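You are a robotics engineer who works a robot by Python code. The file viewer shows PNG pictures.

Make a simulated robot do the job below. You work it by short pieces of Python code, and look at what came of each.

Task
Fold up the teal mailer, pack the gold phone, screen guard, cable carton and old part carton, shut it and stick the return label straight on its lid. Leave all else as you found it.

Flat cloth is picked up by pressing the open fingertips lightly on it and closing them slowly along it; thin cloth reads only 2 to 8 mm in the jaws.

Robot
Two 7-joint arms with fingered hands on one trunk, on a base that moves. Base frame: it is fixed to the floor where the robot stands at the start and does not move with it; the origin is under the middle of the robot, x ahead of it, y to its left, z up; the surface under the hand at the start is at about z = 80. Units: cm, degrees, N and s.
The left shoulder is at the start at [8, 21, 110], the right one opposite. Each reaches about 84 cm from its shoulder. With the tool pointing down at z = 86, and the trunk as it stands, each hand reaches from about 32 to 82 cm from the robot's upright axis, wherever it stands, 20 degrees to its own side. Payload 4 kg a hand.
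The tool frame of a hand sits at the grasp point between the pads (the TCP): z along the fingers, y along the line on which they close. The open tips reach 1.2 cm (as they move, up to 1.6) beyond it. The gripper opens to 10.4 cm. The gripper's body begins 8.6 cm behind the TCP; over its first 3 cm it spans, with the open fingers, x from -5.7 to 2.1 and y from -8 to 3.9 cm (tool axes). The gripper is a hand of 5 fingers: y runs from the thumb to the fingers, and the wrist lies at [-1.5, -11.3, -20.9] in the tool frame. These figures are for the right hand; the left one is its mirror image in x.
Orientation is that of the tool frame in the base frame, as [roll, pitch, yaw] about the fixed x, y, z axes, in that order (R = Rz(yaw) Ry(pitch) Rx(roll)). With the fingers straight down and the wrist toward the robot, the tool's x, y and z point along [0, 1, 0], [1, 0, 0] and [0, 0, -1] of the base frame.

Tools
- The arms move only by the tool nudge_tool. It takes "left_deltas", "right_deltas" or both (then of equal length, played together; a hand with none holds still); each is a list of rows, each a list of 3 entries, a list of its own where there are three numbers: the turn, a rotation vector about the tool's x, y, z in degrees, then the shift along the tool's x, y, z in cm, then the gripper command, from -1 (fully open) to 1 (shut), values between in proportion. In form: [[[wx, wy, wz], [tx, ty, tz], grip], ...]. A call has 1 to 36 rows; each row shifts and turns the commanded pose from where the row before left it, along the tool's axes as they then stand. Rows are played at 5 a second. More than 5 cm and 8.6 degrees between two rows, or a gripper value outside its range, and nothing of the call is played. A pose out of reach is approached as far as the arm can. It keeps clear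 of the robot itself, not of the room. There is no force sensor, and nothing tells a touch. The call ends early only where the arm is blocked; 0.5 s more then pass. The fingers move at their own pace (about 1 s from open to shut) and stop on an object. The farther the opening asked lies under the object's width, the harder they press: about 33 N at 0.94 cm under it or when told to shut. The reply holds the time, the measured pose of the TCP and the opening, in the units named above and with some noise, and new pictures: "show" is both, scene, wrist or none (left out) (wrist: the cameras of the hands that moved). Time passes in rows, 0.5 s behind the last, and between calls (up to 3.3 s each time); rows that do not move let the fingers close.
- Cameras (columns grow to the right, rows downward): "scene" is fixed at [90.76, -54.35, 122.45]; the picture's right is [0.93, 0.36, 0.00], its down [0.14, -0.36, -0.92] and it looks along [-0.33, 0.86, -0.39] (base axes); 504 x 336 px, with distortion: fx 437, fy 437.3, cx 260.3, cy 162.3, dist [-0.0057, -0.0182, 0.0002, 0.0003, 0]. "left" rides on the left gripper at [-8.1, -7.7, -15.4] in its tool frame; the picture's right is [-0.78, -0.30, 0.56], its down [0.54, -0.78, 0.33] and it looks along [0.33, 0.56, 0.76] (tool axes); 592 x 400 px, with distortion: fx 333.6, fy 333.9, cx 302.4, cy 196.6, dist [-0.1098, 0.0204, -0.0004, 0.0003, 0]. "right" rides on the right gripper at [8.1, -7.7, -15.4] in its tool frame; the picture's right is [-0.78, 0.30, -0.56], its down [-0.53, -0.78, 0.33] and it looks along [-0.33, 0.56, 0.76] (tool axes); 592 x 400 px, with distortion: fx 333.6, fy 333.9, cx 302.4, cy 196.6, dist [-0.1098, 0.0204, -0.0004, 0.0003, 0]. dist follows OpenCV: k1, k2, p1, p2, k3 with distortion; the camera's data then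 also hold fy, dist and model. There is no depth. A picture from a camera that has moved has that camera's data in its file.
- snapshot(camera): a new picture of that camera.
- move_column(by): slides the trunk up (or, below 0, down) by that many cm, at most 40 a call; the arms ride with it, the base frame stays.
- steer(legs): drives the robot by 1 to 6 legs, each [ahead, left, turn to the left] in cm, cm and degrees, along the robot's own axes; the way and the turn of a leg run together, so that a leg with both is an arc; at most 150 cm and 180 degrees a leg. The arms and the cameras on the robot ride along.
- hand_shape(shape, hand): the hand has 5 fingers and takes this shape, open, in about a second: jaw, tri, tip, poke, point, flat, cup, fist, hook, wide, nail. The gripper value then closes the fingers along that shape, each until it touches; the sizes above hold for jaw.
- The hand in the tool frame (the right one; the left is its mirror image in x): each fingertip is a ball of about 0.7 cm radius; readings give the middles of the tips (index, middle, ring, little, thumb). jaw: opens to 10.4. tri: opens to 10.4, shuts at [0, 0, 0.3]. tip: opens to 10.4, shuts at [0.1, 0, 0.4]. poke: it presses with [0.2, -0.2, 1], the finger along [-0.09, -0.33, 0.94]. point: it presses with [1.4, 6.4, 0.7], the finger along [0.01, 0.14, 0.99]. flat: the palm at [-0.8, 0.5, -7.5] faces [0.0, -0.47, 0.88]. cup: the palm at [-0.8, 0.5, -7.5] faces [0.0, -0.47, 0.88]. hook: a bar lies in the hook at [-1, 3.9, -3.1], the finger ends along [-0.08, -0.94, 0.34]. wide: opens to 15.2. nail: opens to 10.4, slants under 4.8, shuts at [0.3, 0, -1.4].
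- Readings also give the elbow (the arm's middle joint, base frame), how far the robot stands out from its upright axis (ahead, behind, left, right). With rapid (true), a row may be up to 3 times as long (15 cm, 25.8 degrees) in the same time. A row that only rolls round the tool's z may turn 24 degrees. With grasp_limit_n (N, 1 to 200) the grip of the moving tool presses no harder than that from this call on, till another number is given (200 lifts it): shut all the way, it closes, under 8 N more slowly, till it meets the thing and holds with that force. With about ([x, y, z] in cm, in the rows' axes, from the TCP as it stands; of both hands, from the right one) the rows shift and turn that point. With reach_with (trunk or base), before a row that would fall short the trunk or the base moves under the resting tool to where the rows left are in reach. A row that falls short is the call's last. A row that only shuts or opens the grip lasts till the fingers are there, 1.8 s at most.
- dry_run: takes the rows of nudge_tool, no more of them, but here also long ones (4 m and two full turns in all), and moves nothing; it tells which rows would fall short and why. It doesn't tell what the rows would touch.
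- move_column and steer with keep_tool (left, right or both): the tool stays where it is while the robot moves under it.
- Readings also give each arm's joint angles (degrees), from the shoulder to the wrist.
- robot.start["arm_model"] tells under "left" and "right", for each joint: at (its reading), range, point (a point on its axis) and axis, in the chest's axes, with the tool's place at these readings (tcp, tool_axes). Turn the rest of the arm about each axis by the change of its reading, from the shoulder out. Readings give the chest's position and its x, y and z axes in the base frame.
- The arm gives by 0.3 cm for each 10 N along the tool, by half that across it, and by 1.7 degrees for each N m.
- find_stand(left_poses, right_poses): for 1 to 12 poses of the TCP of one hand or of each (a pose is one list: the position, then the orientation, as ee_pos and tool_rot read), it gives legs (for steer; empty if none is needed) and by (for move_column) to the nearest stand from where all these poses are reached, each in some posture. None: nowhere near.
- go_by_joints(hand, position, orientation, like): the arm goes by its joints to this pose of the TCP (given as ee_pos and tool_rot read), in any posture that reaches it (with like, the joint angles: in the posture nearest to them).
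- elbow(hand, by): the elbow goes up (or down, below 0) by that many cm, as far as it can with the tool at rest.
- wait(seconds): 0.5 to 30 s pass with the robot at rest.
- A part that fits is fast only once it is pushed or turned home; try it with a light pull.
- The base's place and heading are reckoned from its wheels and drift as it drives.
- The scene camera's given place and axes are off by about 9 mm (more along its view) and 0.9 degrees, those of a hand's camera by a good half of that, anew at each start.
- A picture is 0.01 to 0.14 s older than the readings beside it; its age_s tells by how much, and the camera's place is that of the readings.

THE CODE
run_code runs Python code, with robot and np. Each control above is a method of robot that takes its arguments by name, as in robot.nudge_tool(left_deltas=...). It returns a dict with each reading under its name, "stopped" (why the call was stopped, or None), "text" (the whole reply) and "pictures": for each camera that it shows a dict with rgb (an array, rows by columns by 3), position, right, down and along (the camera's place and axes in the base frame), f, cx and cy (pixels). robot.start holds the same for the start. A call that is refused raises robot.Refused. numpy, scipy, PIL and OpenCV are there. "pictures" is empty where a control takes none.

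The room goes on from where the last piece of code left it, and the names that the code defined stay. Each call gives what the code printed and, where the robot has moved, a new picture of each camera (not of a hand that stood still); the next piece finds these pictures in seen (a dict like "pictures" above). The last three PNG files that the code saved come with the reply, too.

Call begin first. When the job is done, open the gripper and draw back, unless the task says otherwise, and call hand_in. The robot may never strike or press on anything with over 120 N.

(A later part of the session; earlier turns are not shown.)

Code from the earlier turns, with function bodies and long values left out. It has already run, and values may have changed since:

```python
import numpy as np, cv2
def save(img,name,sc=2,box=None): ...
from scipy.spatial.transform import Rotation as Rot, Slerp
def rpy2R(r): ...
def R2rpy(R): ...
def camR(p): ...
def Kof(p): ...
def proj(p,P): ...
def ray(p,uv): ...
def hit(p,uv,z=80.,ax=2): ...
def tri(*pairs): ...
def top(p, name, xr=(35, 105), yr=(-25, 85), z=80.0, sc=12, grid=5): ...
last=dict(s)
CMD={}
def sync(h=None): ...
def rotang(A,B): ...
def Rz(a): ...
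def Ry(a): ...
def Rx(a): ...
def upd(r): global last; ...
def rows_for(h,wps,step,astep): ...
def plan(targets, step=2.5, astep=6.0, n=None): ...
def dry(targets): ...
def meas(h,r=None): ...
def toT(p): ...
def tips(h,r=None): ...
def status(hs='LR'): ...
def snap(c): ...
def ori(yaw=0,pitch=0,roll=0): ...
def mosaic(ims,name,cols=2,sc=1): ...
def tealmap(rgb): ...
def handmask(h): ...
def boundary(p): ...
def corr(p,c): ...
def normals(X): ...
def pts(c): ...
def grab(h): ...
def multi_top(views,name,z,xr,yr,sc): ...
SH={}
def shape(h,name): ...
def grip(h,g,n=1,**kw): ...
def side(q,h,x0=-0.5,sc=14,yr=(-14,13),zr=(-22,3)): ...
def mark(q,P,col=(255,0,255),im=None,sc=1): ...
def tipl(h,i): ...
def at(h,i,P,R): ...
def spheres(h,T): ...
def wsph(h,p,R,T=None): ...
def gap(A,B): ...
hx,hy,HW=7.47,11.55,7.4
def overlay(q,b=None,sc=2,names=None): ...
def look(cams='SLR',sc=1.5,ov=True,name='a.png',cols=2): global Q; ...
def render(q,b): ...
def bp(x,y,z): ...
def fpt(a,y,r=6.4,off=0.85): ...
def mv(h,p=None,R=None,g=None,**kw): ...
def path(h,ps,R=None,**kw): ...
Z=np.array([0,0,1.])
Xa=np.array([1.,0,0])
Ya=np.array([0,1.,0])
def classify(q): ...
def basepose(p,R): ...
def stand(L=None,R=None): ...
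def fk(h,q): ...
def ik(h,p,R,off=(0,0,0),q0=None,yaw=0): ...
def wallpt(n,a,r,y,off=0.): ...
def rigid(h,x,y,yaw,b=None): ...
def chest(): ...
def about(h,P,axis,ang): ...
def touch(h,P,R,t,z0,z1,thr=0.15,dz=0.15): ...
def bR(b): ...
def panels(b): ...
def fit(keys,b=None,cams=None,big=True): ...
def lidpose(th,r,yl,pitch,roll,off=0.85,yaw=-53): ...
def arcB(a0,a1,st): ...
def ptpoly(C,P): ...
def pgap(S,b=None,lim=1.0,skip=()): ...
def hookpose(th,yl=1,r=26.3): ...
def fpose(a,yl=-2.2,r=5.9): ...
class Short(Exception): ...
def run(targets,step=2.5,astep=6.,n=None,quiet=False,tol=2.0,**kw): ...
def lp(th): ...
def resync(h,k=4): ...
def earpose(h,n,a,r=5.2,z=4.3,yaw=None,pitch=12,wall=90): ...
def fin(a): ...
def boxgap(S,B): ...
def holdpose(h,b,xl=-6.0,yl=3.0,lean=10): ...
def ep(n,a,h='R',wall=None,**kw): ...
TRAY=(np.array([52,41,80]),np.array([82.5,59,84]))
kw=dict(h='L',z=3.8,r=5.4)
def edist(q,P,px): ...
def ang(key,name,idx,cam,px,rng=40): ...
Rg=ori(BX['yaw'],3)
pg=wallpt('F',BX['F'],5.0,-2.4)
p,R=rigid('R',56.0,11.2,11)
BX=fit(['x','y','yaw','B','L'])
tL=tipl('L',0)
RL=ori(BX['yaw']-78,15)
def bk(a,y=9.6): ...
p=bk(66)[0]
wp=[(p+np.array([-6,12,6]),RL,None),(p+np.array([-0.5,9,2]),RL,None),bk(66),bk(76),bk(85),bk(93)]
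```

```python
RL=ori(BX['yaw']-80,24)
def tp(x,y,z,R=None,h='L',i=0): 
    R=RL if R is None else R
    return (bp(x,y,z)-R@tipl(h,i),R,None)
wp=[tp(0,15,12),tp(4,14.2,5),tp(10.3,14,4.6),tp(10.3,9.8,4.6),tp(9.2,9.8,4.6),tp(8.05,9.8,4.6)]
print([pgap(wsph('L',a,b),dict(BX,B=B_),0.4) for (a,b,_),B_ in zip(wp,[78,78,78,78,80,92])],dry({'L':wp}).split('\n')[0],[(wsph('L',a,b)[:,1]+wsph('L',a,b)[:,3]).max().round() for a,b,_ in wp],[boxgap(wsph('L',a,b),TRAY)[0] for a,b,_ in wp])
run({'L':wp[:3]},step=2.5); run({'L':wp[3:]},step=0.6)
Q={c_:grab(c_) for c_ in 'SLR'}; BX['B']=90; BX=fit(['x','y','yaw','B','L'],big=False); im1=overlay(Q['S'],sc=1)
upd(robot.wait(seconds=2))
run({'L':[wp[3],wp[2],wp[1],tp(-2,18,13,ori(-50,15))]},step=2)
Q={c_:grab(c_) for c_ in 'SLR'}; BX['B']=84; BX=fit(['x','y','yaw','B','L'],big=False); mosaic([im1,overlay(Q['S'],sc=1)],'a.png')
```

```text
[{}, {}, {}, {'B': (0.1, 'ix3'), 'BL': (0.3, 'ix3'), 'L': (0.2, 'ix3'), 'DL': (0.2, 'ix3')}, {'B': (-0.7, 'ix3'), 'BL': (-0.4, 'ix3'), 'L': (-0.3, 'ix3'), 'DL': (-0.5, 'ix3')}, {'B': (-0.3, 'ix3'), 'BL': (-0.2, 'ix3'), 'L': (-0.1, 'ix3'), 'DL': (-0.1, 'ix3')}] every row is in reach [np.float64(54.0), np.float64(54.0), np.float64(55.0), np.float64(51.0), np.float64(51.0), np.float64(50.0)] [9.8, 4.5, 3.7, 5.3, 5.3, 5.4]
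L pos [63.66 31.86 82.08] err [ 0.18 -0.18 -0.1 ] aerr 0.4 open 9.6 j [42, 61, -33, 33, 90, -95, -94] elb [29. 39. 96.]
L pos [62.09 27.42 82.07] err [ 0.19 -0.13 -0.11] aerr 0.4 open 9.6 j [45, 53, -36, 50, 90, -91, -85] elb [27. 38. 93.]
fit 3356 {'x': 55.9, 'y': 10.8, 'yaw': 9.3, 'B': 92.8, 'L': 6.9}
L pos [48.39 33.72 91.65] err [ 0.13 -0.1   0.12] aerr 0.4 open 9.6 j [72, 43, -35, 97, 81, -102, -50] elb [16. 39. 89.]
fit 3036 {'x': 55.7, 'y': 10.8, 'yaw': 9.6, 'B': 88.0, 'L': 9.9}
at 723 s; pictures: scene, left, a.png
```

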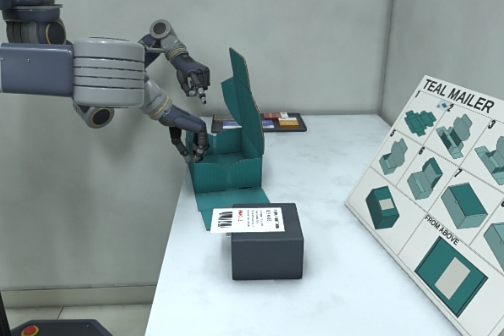

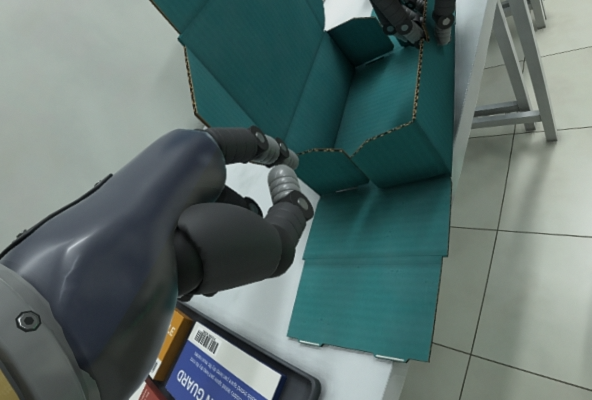

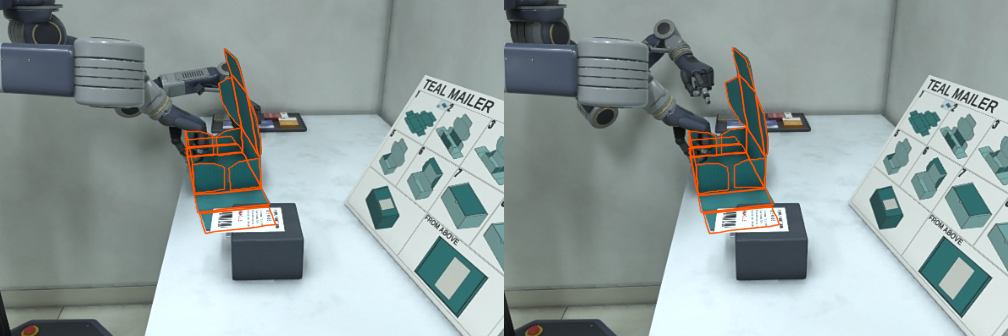

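```python
grip('R',0.2); mv('R',CMD['R'][0]+9*Z,quiet=True)
r=upd(robot.steer(legs=[[-7,0,0]],keep_tool='both')); print(r['stopped'],r['robot x, y, heading'])
r=upd(robot.elbow(hand='right',by=-10))
Q={c_:grab(c_) for c_ in 'SLR'}; BX=fit(['x','y','yaw','B','L'],big=False)
RH=ori(BX['yaw']+62,0); pH=bp(-1.3,-2.0,1.25)
mv('R',pH+10*Z,RH,-0.3,astep=8,quiet=True); SHo=wsph('R',pH,RH); print(pgap(SHo,BX,1.2,('base',)))
mv('R',pH+1.2*Z,quiet=True); mv('R',pH-0.65*Z,step=0.6)
def sidept(sy,a,r,x,off=0.9):
    a=np.radians(a); return bp(x,sy*(hy+r*np.cos(a)+off*np.sin(a)),r*np.sin(a)-off*np.cos(a))
def liftpose(h,a,r=12.0):
    sy=1 if h=='L' else -1
    R=ori(BX['yaw']-sy*np.interp(a,[0,40,100],[15,22,28]),np.interp(a,[0,30,100],[55,48,35])); x=np.interp(a,[-4,3,18],[-6.0,-6.0,-4.3])
    return (sidept(sy,a,r,x)-R@tipl(h,0),R,None)
for a in(-4,10,30,60,90,104):
    p,R,_=liftpose('L',a); S=wsph('L',p,R); so=min(max(a,0),90)
    print(a,p,ik('L',p,R),gap(S,SHo)[0],pgap(S,dict(BX,SL=so,PL=max(a-90,0)*2.5),0.4),round((S[:,2]-S[:,3])[S[:,0]+S[:,3]>46.8].min(initial=99),1))
print(sidept(1,-4,12,-6.0))
```

```text
None [-3.9, -1.86, 24.2]
fit 5538 {'x': 55.4, 'y': 11.2, 'yaw': 13.0, 'B': 87.6, 'L': 8.8}
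{}
R pos [54.47  8.73 81.39] err [-0.1  -0.2   0.64] aerr 0.3 open 6.56 j [4, 68, -68, 55, 79, -61, -35] elb [ 31. -25. 100.]
-4 [40.78 34.27 73.32] (0.0, [82, -17, -19, 87, 96, -66, -111], [4.0, 11.0, 83.0], [17.0, 37.0, 76.0]) 20.7 {'IL': (-0.1, 'ix4')} 99.0
10 [41.38 34.63 76.41] (0.0, [80, -15, -19, 94, 90, -64, -101], [3.0, 12.0, 83.0], [18.0, 38.0, 80.0]) 19.8 {'IL': (-1.0, 'ix4')} 99.0
30 [42.25 34.   80.75] (0.0, [76, -12, -20, 104, 80, -64, -84], [3.0, 13.0, 83.0], [19.0, 38.0, 86.0]) 18.0 {'IL': (-0.8, 'ix4')} 84.7
60 [42.88 30.37 85.89] (0.0, [72, -9, -24, 116, 66, -66, -64], [3.0, 15.0, 82.0], [21.0, 36.0, 94.0]) 14.6 {'IL': (-0.5, 'ix3')} 89.4
90 [43.95 24.95 88.42] (0.0, [66, -6, -32, 124, 50, -65, -47], [3.0, 17.0, 82.0], [23.0, 32.0, 98.0]) 10.3 {'IL': (0.0, 'ix5')} 91.4
104 [44.54 22.21 88.44] (0.0, [62, -6, -36, 125, 43, -64, -41], [2.0, 17.0, 82.0], [24.0, 29.0, 99.0]) 7.9 {'IL': (-0.0, 'ix5')} 91.3
[44.27 32.67 78.42]
at 735 s; pictures: scene, right
```

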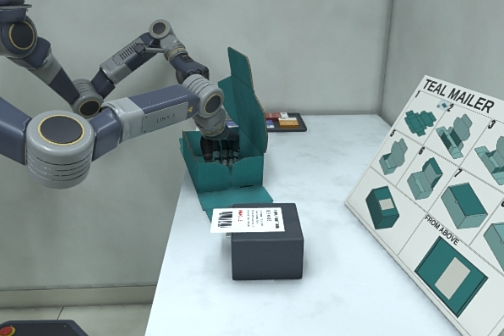

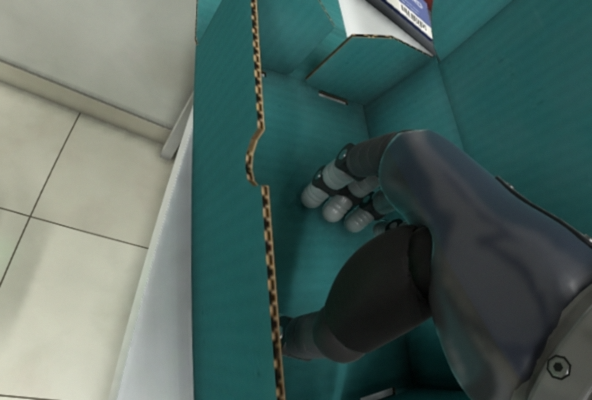

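```python
def liftpose(h,a,r=12.0):
    sy=1 if h=='L' else -1
    R=ori(BX['yaw']-sy*np.interp(a,[0,40,100],[32,32,32]),np.interp(a,[0,30,100],[52,45,32])); x=np.interp(a,[-4,3,18],[-5.9,-5.9,-4.6])
    return (sidept(sy,a,r,x)-R@tipl(h,0),R,None)
p,R,_=liftpose('L',-6)
wp=[(np.array([42,38,88]),ori(-35,35),None),(p+np.array([-4,1,6]),R,None),(p+np.array([-3.5,1,0]),R,None),(p,R,None)]
print(dry({'L':wp+[liftpose('L',a) for a in(10,40,70,104)]}).split('\n')[0]); print([(wsph('L',a,b)[:,1]+wsph('L',a,b)[:,3]).max().round() for a,b,_ in wp])
run({'L':wp},step=2.5); print(tips('L')[0],last['stands out'])
look('L',sc=1.2,cols=1)
```

```text
every row is in reach
[np.float64(56.0), np.float64(50.0), np.float64(50.0), np.float64(49.0)]
L pos [41.16 35.16 73.07] err [-0.11 -0.1  -0.03] aerr 0.5 open 9.6 j [82, -1, -22, 78, 92, -79, -104] elb [ 3. 19. 82.]
[44.27 32.48 77.94] [65.1, 26.9, 49.7, 32.5]
at 739 s; pictures: scene, left, a.png
```

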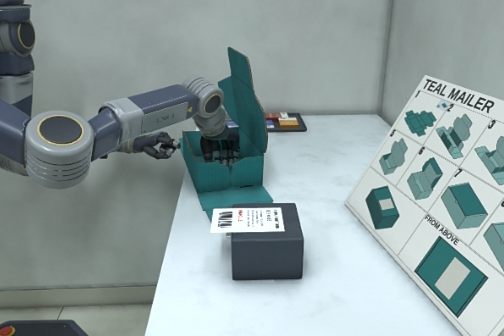

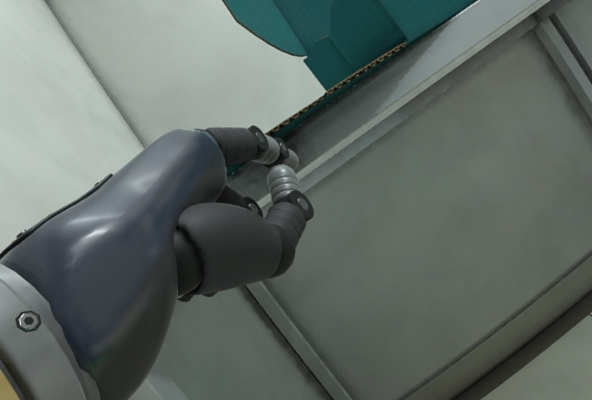

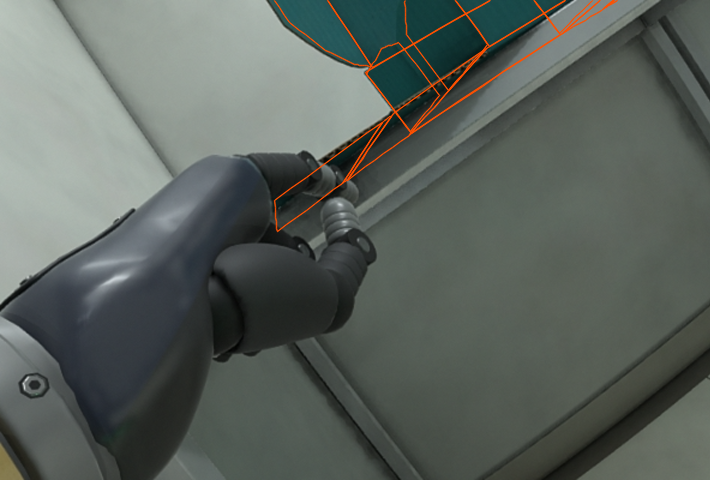

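```python
run({'L':[liftpose('L',a) for a in range(-2,63,4)]},step=1.5,astep=4)
Q={c_:grab(c_) for c_ in 'SLR'}; BX.update(SL=50,PL=8,IL=8); BX=fit(['x','y','yaw','SL','PL']); look('LR',sc=1)
```

```text
L pos [42.8  30.63 86.49] err [0.   0.03 0.09] aerr 0.3 open 9.6 j [74, -1, -25, 114, 68, -75, -62] elb [ 3. 19. 82.]
fit 4508 {'x': 55.3, 'y': 11.2, 'yaw': 13.0, 'SL': 54.2, 'PL': 14.5}
at 743 s; pictures: scene, left, a.png
```

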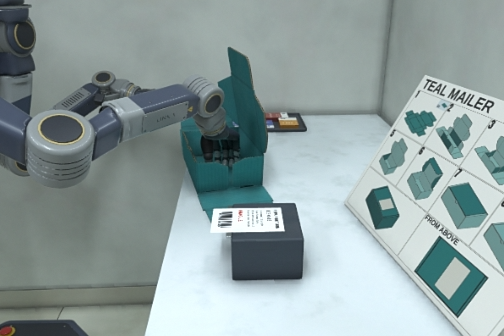

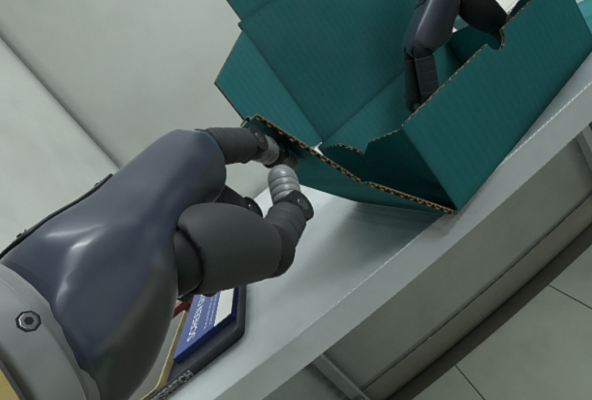

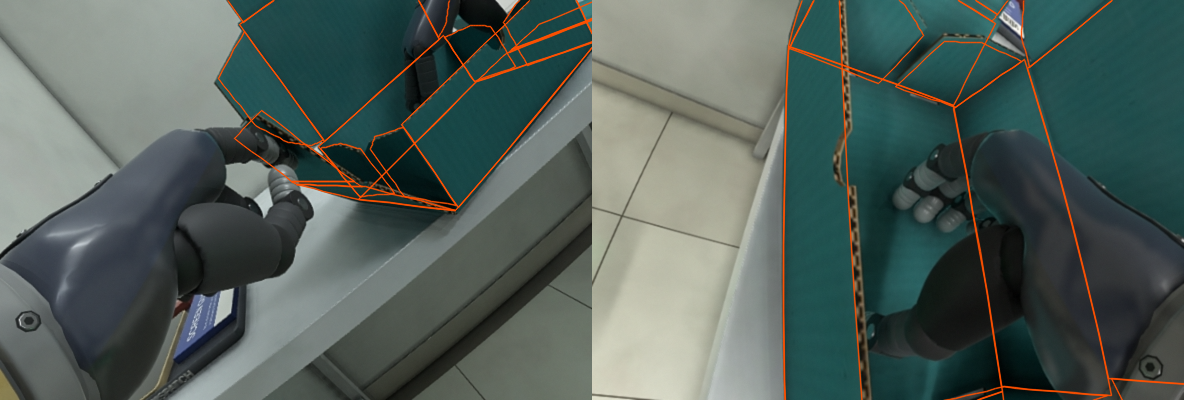

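```python
mv('R',CMD['R'][0]+0.35*Z,quiet=True)
RH=ori(BX['yaw']+64,0); mv('R',bp(2.4,-2.8,1.25)-0.35*Z,RH,step=0.5,astep=2,quiet=True); mv('R',CMD['R'][0]-0.3*Z)
Q={c_:grab(c_) for c_ in 'SLR'}; BX['B']=74; BX=fit(['x','y','yaw','B','L','DL','SL']); 
PP=panels(BX); print((PP['DL']-bp(0,0,0))@Rz(BX['yaw'])); look('SL',sc=1)
```

```text
R pos [57.95  8.57 81.43] err [-0.32 -0.4   0.68] aerr 0.5 open 6.52 j [-2, 71, -64, 39, 84, -63, -48] elb [ 32. -22. 101.]
fit 5545 {'x': 55.8, 'y': 11.2, 'yaw': 14.1, 'B': 78.3, 'L': 13.6, 'DL': 23.3, 'SL': 59.2}
[[ 8.97 10.35  7.45]
 [ 8.11 12.28  8.12]
 [ 7.09 14.48 10.19]
 [ 6.19 16.32 13.46]
 [ 6.02 16.32 18.65]
 [ 8.52 10.35 20.94]]
at 747 s; pictures: scene, right, left, a.png
```

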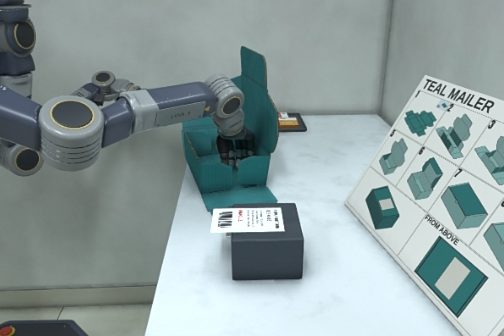

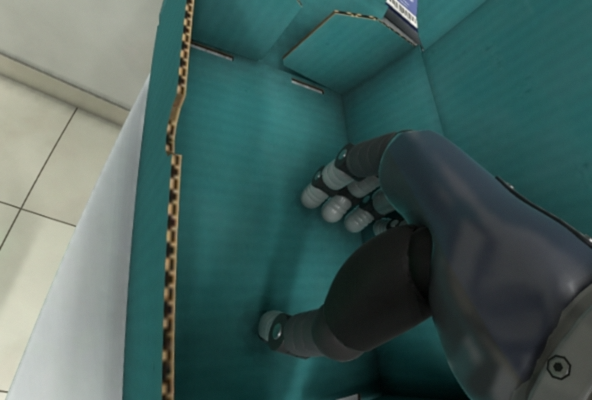

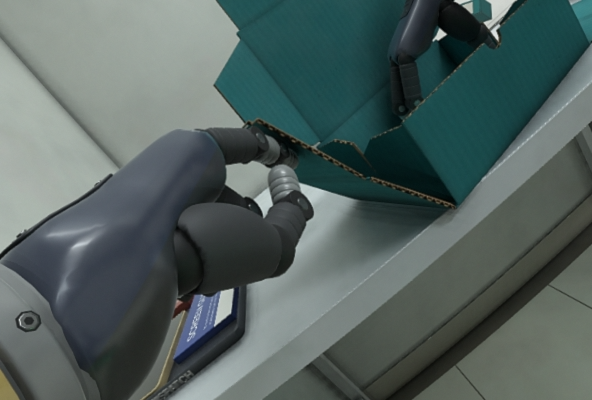

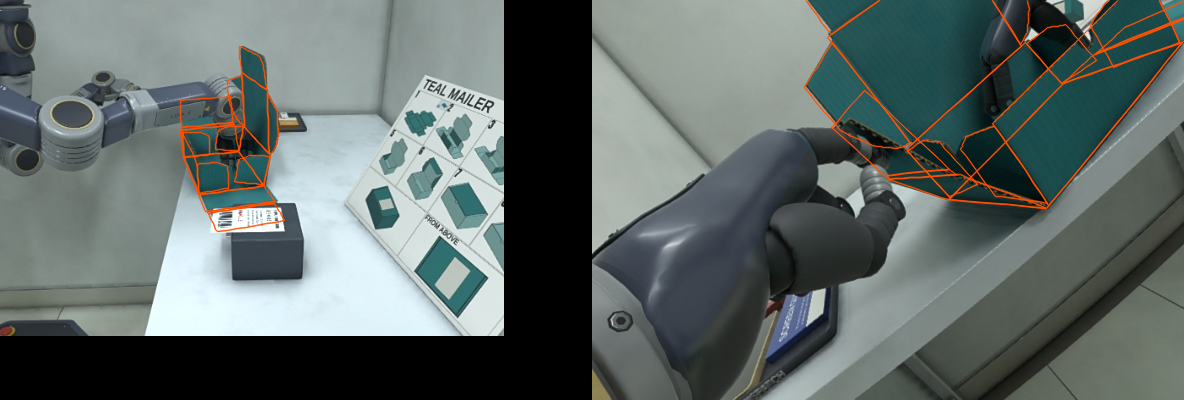

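```python
r=upd(robot.steer(legs=[[3,0,0]],keep_tool='both')); print(r['stopped']); status()
T=np.array(last['right_fingertips']); piv=CMD['R'][0]+CMD['R'][1]@T[1]
p,R=about('R',piv,Rz(BX['yaw'])@Ya,9); print(dry({'R':[(p,R,None)]}).split('\n')[0])
mv('R',p+0.3*Rz(BX['yaw'])@Xa,R,step=0.5,astep=2); print(tips('R')[:,2])
Q={c_:grab(c_) for c_ in 'SLR'}; BX['B']=72; BX=fit(['x','y','yaw','B','L','DL','SL']); 
PP=panels(BX); print((PP['DL']-bp(0,0,0))@Rz(BX['yaw']))
```

```text
None
L pos [42.71 30.49 86.43] err [-0.09 -0.11  0.03] aerr 0.3 open 0.0 j [76, -5, -22, 117, 70, -81, -65] elb [ 5. 17. 83.]
R pos [58.16  8.64 81.42] err [-0.12 -0.33  0.67] aerr 0.4 open 6.49 j [3, 69, -68, 51, 82, -62, -40] elb [ 34. -25. 101.]
every row is in reach
R pos [58.74  8.53 82.  ] err [ 0.09 -0.53  0.82] aerr 0.4 open 6.63 j [-4, 74, -65, 35, 88, -70, -44] elb [ 35. -21. 103.]
[81.41 81.17 81.42 82.39 81.93]
fit 2474 {'x': 56.8, 'y': 11.1, 'yaw': 15.3, 'B': 70.0, 'L': 8.1, 'DL': 29.9, 'SL': 57.6}
[[10.04 10.35  7.15]
 [ 9.16 12.17  8.05]
 [ 8.42 14.25 10.35]
 [ 8.12 15.98 13.79]
 [ 9.19 15.98 18.87]
 [12.82 10.35 20.36]]
at 750 s; pictures: scene, right, left
```

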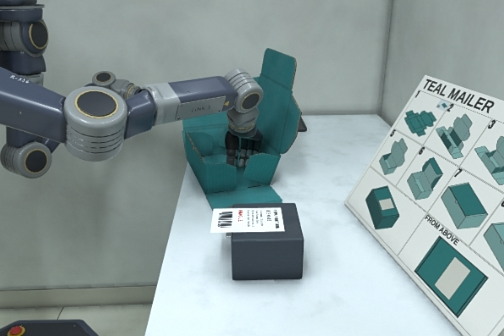

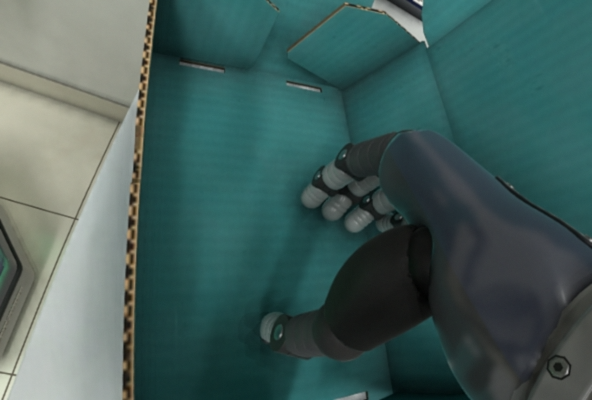

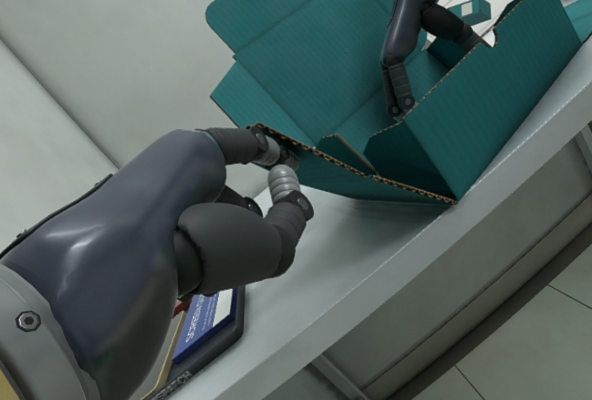

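```python
T=np.array(last['right_fingertips']); piv=CMD['R'][0]+CMD['R'][1]@T[1]
p,R=about('R',piv,CMD['R'][1][:,0],-5.5); mv('R',p,R,step=0.5,astep=2); print(tips('R')[:,2])
def innerpt(sy,ph,r,x,off=0.9,so=90):
    a=np.radians(so); f=np.radians(ph)
    y=hy+7.5*np.cos(a)+0.65*np.cos(a+f/2)+r*np.cos(a+f)+off*np.sin(a+f); z=7.5*np.sin(a)+0.65*np.sin(a+f/2)+r*np.sin(a+f)-off*np.cos(a+f)
    return bp(x,sy*y,z)
def rollpose(h,ph,so=90,r=4.8):
    sy=1 if h=='L' else -1
    R=ori(BX['yaw']-sy*np.interp(ph,[20,110],[36,30]),np.interp(ph,[20,70,110],[34,20,8]))
    return (innerpt(sy,ph,r,-4.2,so=so)-R@tipl(h,0),R,None)
seq=[(18,62),(20,70),(22,78),(24,85),(28,90),(38,90),(50,90)]
for ph,so in seq+[(75,90),(95,90),(112,90)]:
    p,R,_=rollpose('L',ph,so); S=wsph('L',p,R); print(ph,gap(S,wsph('R',*meas('R'))),pgap(S,dict(BX,SL=so,PL=ph/2,IL=ph/2),0.3),pgap(wsph('R',*meas('R')),dict(BX,SL=so,PL=ph/2,IL=ph/2),1,('base','B','L')))
run({'L':[rollpose('L',ph,so) for ph,so in seq]},step=1,astep=3)
BX.update(SL=90,PL=25,IL=25); Q={c_:grab(c_) for c_ in 'SLR'}; BX=fit(['x','y','yaw','B','L'],big=False); look('LR',sc=1)
```

```text
R pos [58.59  8.61 81.64] err [ 0.01 -0.42  0.85] aerr 0.7 open 6.62 j [0, 70, -63, 41, 88, -66, -45] elb [ 34. -23. 101.]
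[81.44 81.21 81.46 82.43 81.17]
18 (np.float64(16.1), (21, 18)) {'IL': (0.0, 'ix5')} {}
20 (np.float64(14.8), (21, 18)) {'IL': (0.0, 'ix5')} {}
22 (np.float64(13.4), (21, 18)) {'IL': (0.0, 'ix5')} {}
24 (np.float64(12.2), (21, 17)) {'IL': (0.0, 'ix5')} {}
28 (np.float64(11.0), (21, 17)) {'IL': (0.0, 'ix5')} {}
38 (np.float64(10.3), (21, 17)) {'IL': (0.0, 'ix5')} {}
50 (np.float64(9.5), (21, 16)) {'IL': (0.0, 'ix5')} {}
75 (np.float64(8.0), (21, 17)) {'IL': (0.0, 'ix5')} {}
95 (np.float64(7.3), (21, 17)) {'IL': (0.0, 'ix5')} {}
112 (np.float64(7.1), (21, 18)) {'IL': (0.0, 'ix5')} {}
L pos [45.46 20.87 89.24] err [-0.08 -0.15 -0.02] aerr 0.7 open 0.0 j [58, 2, -37, 130, 36, -76, -29] elb [ 6. 21. 82.]
fit 7906 {'x': 57.2, 'y': 10.7, 'yaw': 15.8, 'B': 77.0, 'L': 7.2}
at 754 s; pictures: scene, right, left, a.png
```

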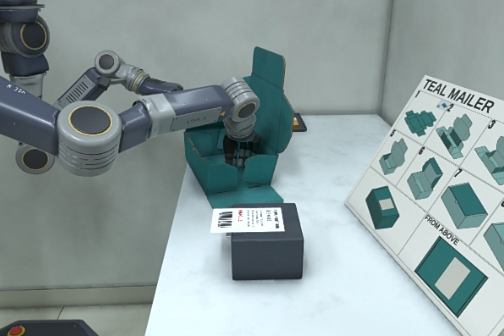

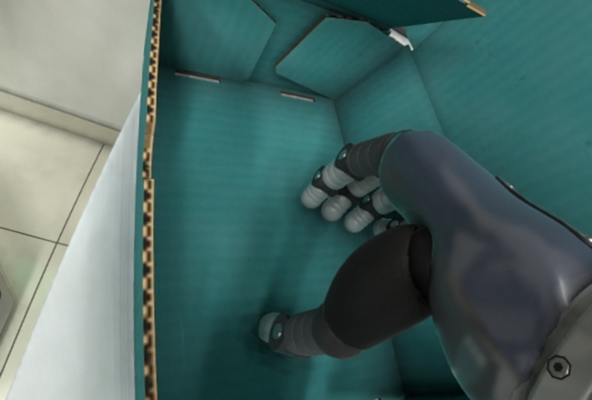

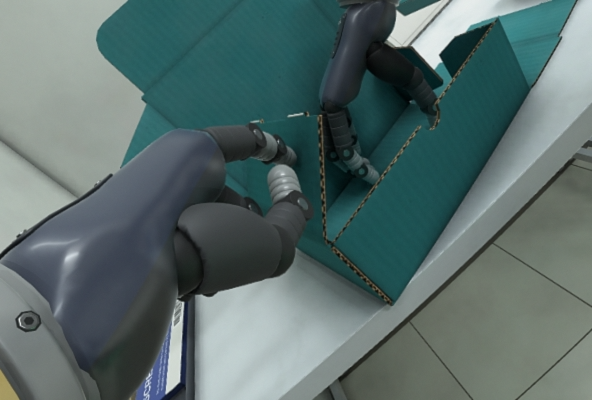

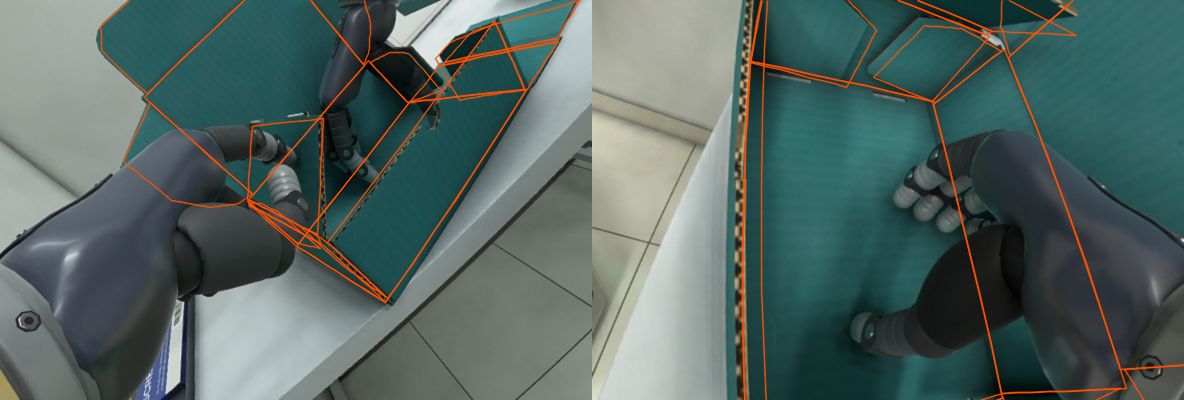

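```python
T=np.array(last['right_fingertips']); piv=CMD['R'][0]+CMD['R'][1]@T[1]
RH=ori(BX['yaw']+62,0); pH=piv-RH@T[1]; p0,R0=CMD['R']
sl=Slerp([0,1],Rot.from_matrix([R0,RH]))
def hp(t,dx=0): 
    R=sl(t).as_matrix(); return (piv-R@T[1]+dx*Rz(BX['yaw'])@Xa,R,None)
run({'L':[rollpose('L',ph) for ph in(58,66,74,82)],'R':[hp(0.3),hp(0.6),hp(1),hp(1,-0.7)]},step=1,astep=3)
BX.update(PL=41,IL=41,B=82); Q={c_:grab(c_) for c_ in 'SLR'}; BX=fit(['x','y','yaw','B','L'],big=False,cams='SL')
save(Q['R']['rgb'],'a.png',2.5,(130,0,520,180))
```

```text
L pos [45.85 18.77 87.72] err [ 0.01 -0.05  0.1 ] aerr 0.7 open 9.59 j [50, 9, -42, 129, 23, -82, -13] elb [ 8. 24. 82.]
R pos [57.87  8.61 81.53] err [-0.06 -0.21  0.78] aerr 0.5 open 6.61 j [3, 68, -67, 52, 81, -63, -40] elb [ 34. -25. 100.]
fit 1207 {'x': 56.7, 'y': 10.4, 'yaw': 17.0, 'B': 77.5, 'L': 7.6}
at 756 s; pictures: scene, right, left, a.png
```

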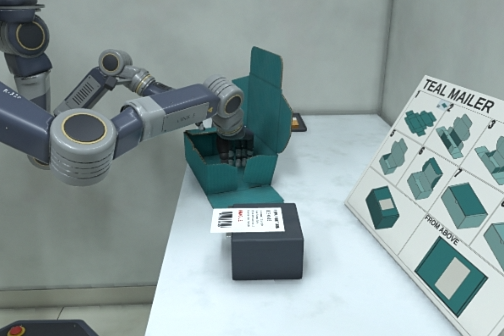

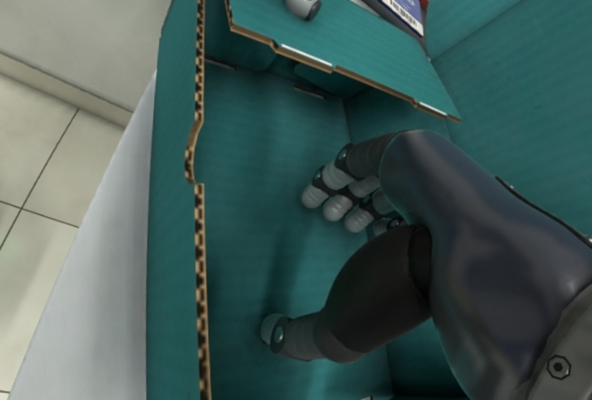

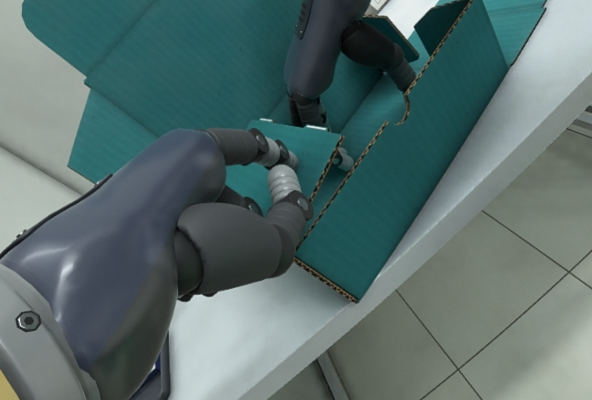

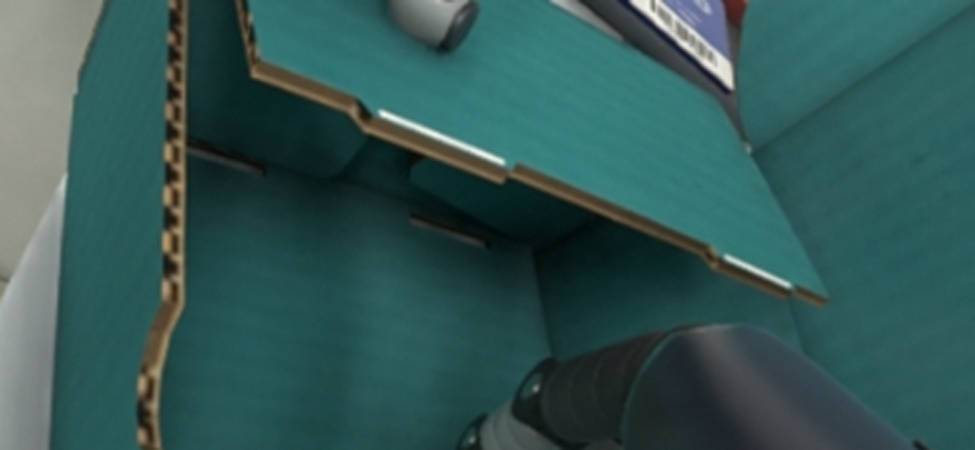

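```python
run({'L':[rollpose('L',ph) for ph in(86,92,98,104,110,116)],'R':[hp(1,d) for d in(-1.2,-1.7,-2.2,-2.4,-2.4,-2.4)]},step=1,astep=3)
BX.update(PL=58,IL=58,B=82); Q={c_:grab(c_) for c_ in 'SLR'}; BX=fit(['x','y','yaw','B','L'],big=False,cams='SL')
mosaic([overlay(Q['R'],sc=2)[0:400,260:1040]],'a.png',cols=1)
```

```text
L pos [45.28 17.76 86.28] err [ 0.09 -0.05  0.43] aerr 1.3 open 0.03 j [46, 14, -46, 127, 16, -88, -2] elb [10. 26. 83.]
R pos [56.1   7.93 81.4 ] err [-0.21 -0.38  0.65] aerr 0.5 open 6.58 j [6, 67, -69, 58, 80, -62, -37] elb [ 34. -26. 100.]
fit 1433 {'x': 56.2, 'y': 10.2, 'yaw': 18.6, 'B': 73.0, 'L': 13.1}
at 757 s; pictures: scene, right, left, a.png
```

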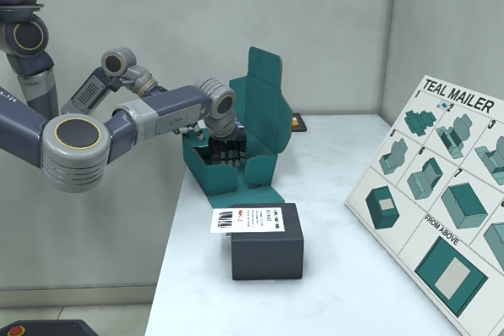

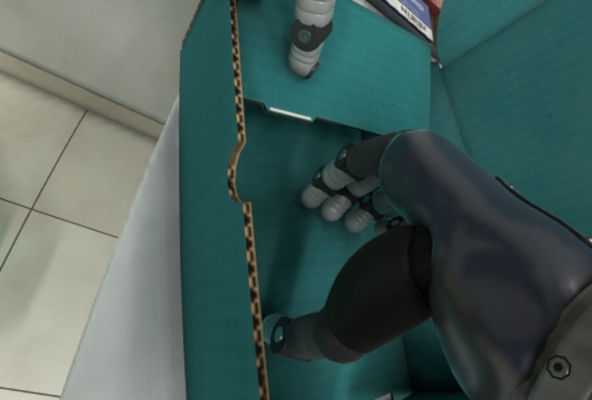

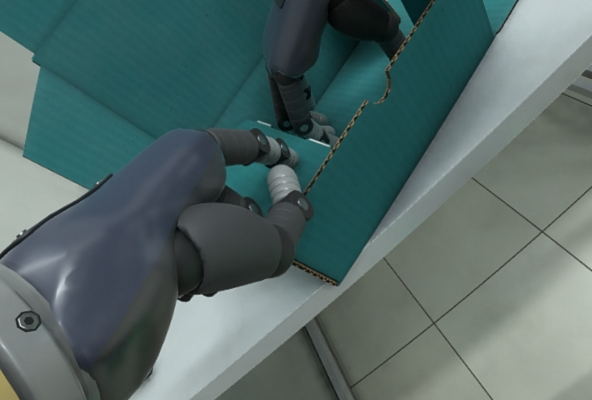

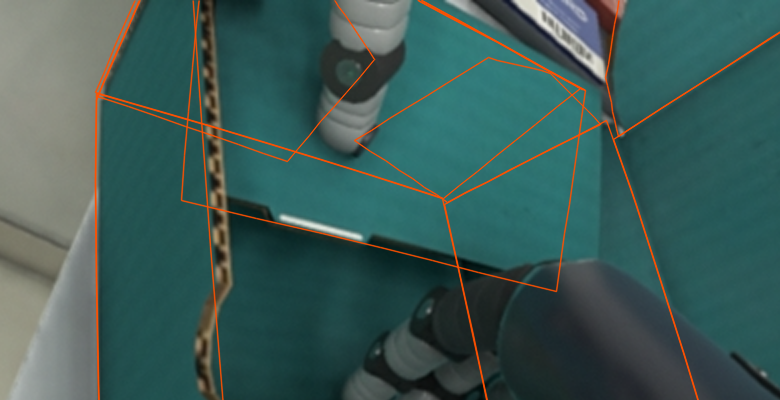

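```python
run({'L':[rollpose('L',ph) for ph in(105,90,75)]},step=1.5,astep=5,quiet=True)
p,R=CMD['L']; run({'L':[(p+np.array([-1,2,5]),R,None),(np.array([45,31,97]),ori(-30,15),None)]},step=2,quiet=True)
shape('L','jaw')
BX.update(SL=72,PL=35,IL=35); Q={c_:grab(c_) for c_ in 'SLR'}; BX=fit(['x','y','yaw','B','L','SL','PL']); look('LR',sc=1.3)
```

```text
fit 4397 {'x': 56.3, 'y': 10.1, 'yaw': 17.5, 'B': 73.4, 'L': 12.5, 'SL': 65.8, 'PL': 39.0}
at 768 s; pictures: scene, left, a.png
```

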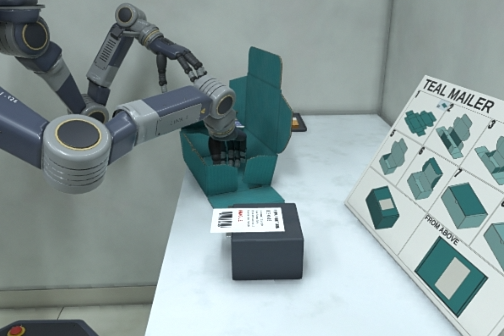

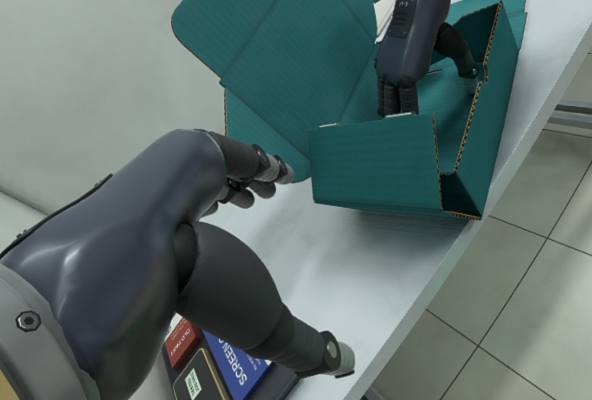

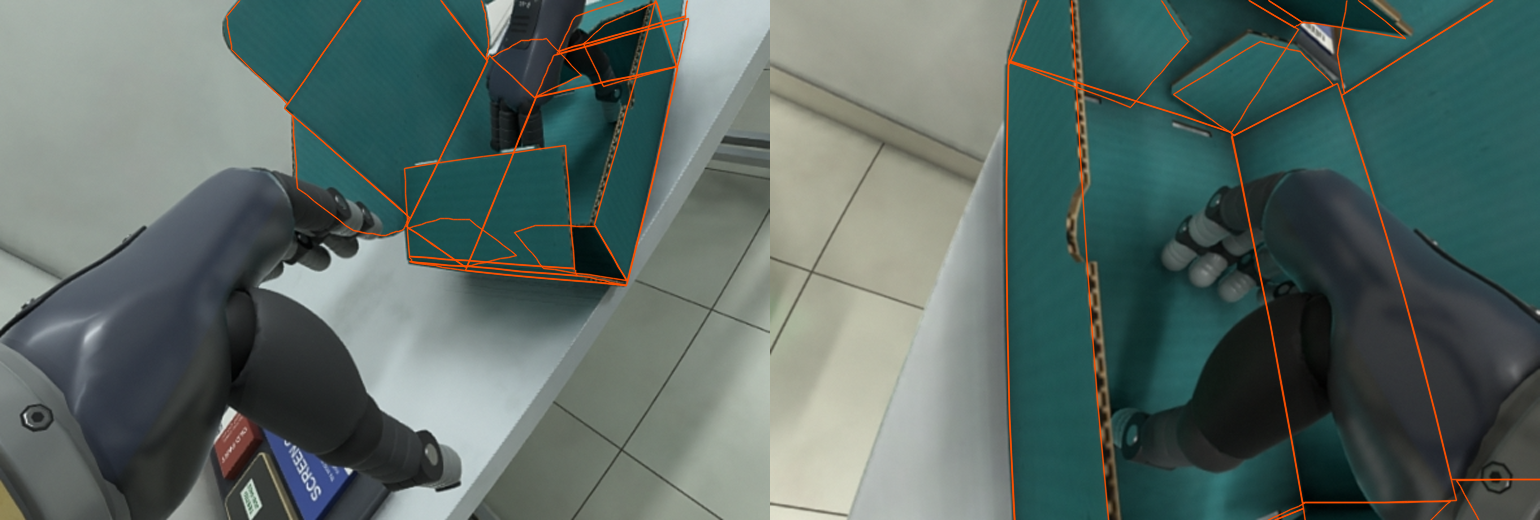

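```python
def jawtips(h,g):
    G=[-1,0,0.8,1]; TT_=np.array([SH['jaw'][k][0] for k in G],float); T=np.array([[np.interp(g,G,TT_[:,i,j]) for j in range(3)] for i in range(5)])
    if h=='L': T[:,0]*=-1
    return T
def g_for(sep): return float(np.interp(-sep,[-11.8,-6.7,-2.5,-1.5],[-1,0,0.8,1]))
def jawroll(h,ph,so=90,r=5.2,x=-1.0,th_off=0.9,rel=90,sep=None):
    sy=1 if h=='L' else -1; R=ori(BX['yaw']-sy*rel,0)
    F=innerpt(sy,ph,r,x,so=so); yl=sy*((F-bp(0,0,0))@Rz(BX['yaw']))[1]
    if sep is None: sep=hy+th_off-yl+np.interp(ph,[90,120],[1.2,0])+(90-so)*0.08
    g=g_for(sep); T=jawtips(h,g); t=np.array([0,T[1,1],T[1,2]])
    return (F-R@t,R,g)
RH=ori(BX['yaw']+62,0); pH=bp(-0.8,-4.0,1.25); SHo=wsph('R',pH,RH,jawtips('R',0.15)); print(ik('R',pH,RH)[0],pgap(SHo,BX,1,('base',)))
for ph,so in[(55,66),(76,70),(85,90),(105,90),(125,90),(150,90),(180,90)]:
    p,R,g=jawroll('L',ph,so); S=wsph('L',p,R,jawtips('L',g)); b=dict(BX,SL=so,PL=max(ph,74)/2,IL=max(ph,74)/2,B=78)
    print(ph,p,round(g,2),ik('L',p,R)[:3],gap(S,SHo),pgap(S,b,0.4))
```

```text
0.0 {}
55 [51.12 23.23 92.99] 0.72 (0.0, [41, 57, -34, 83, 74, -108, -50], [27.0, 38.0, 94.0]) (np.float64(10.1), (24, 9)) {}
76 [51.56 21.84 91.84] 0.3 (0.0, [40, 56, -35, 83, 72, -106, -50], [27.0, 37.0, 94.0]) (np.float64(7.9), (24, 9)) {'IL': (0.0, 'ix5')}
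85 [52.43 19.08 89.81] -0.18 (0.0, [37, 54, -37, 82, 70, -102, -49], [27.0, 36.0, 93.0]) (np.float64(4.1), (24, 9)) {'IL': (-0.0, 'ix5')}
105 [52.55 18.69 87.9 ] -0.11 (0.0, [37, 52, -38, 82, 68, -100, -51], [26.0, 35.0, 92.0]) (np.float64(2.8), (24, 9)) {'IL': (-0.0, 'ix5')}
125 [52.57 18.62 86.05] 0.09 (0.0, [37, 50, -39, 82, 67, -98, -52], [26.0, 35.0, 91.0]) (np.float64(2.3), (24, 16)) {'SL': (-0.0, 'th5'), 'IL': (-0.0, 'ix5')}
150 [52.37 19.28 84.14] 0.34 (0.0, [39, 47, -40, 81, 66, -97, -55], [25.0, 35.0, 90.0]) (np.float64(2.3), (24, 18)) {'SL': (0.0, 'th5'), 'IL': (-0.0, 'ix5')}
180 [52.   20.46 82.87] 0.81 (0.0, [41, 46, -40, 81, 65, -97, -58], [24.0, 35.0, 90.0]) (np.float64(3.5), (24, 18)) {'FL': (-0.1, 'ix5'), 'BL': (-0.0, 'rg5'), 'SL': (0.1, 'th5'), 'IL': (-0.0, 'ix5')}
at 768 s; pictures: none, as the robot has not moved
```

```python
mv('R',CMD['R'][0]+1.6*Z,quiet=True); resync('R',2)
mv('R',pH+0.9*Z,RH,0.15,step=0.8,quiet=True); mv('R',pH-0.65*Z,step=0.6)
Q={c_:grab(c_) for c_ in 'SLR'}; BX=fit(['x','y','yaw'],big=False,cams='SL')
p,R,g=jawroll('L',55,66,sep=8)
run({'L':[(p+np.array([-3,2,4]),R,g),(p,R,g)]},step=2.5,astep=8,quiet=True)
wp=[jawroll('L',68,66,sep=8),jawroll('L',76,70,sep=8),jawroll('L',80,80,sep=8)]+[jawroll('L',ph) for ph in range(85,141,5)]
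run({'L':wp},step=0.7); print(((tips('L')-bp(0,0,0))@Rz(BX['yaw'])))
BX.update(SL=90,PL=70,IL=70,B=78); Q={c_:grab(c_) for c_ in 'SLR'}; BX=fit(['x','y','yaw','B','L'],big=False,cams='SL'); look('LR',sc=1)
```

```text
R pos [56.66  6.08 81.56] err [-0.08  0.02  0.81] aerr 0.3 open 4.4 j [8, 67, -68, 58, 81, -65, -41] elb [ 33. -27. 100.]
fit 1188 {'x': 56.4, 'y': 10.2, 'yaw': 17.5}
L pos [52.61 18.65 86.75] err [ 0.04 -0.37  1.93] aerr 2.6 open 4.51 j [47, 58, -57, 82, 80, -87, -50] elb [23. 40. 95.]
[[-1.68  6.1   6.31]
 [ 0.04  5.85  6.51]
 [ 1.56  6.65  6.71]
 [ 3.19  6.51  8.05]
 [-1.   12.03  6.36]]
fit 2534 {'x': 56.6, 'y': 10.2, 'yaw': 17.5, 'B': 79.3, 'L': 6.6}
at 786 s; pictures: scene, right, left, a.png
```

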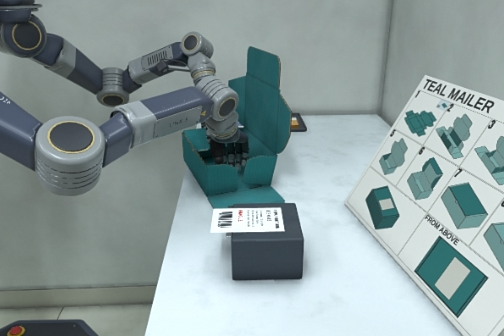

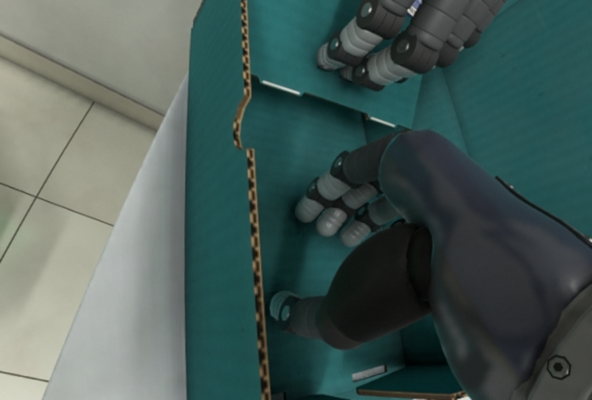

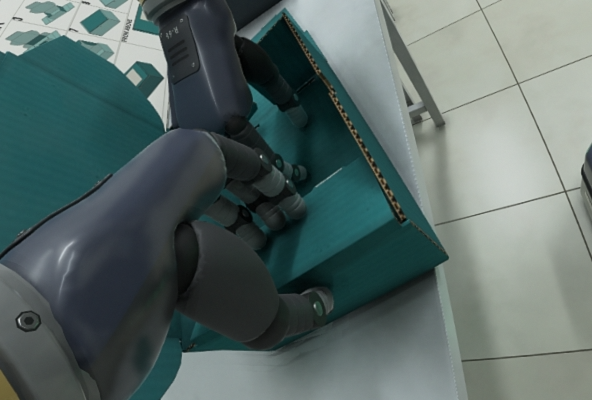

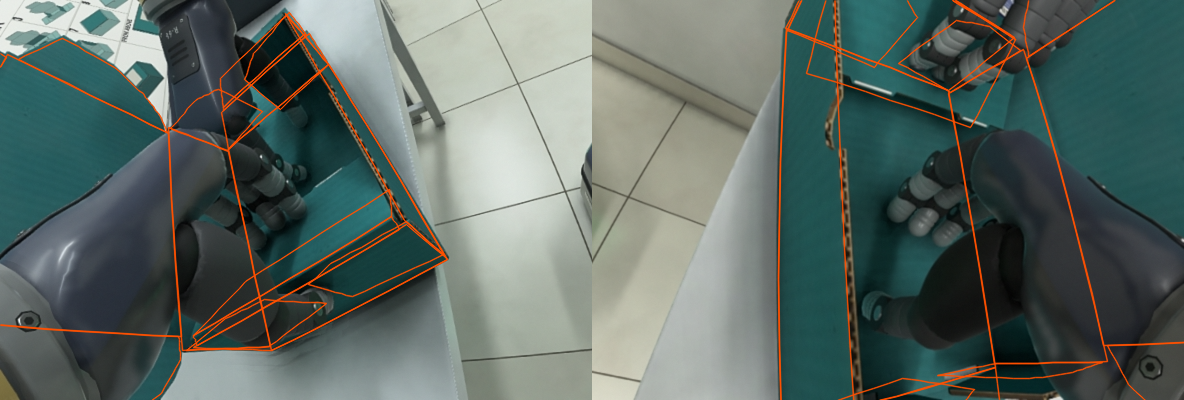

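```python
Qj=Q
run({'L':[jawroll('L',ph) for ph in(130,120,112)]},step=1)
Q={c_:grab(c_) for c_ in 'SLR'}
def gam(im,g=0.6): return (255*(im/255.)**g).astype(np.uint8)
mosaic([gam(Qj['L']['rgb'][130:330,300:470]),gam(Qj['R']['rgb'][0:200,180:350]),gam(Qj['R']['rgb'][0:200,340:510])],'a.png',cols=3,sc=3.4)
```

```text
L pos [52.76 18.38 87.24] err [-0.06 -0.29  0.01] aerr 0.3 open 5.53 j [46, 59, -57, 83, 80, -88, -48] elb [24. 40. 96.]
at 787 s; pictures: scene, right, left, a.png
```

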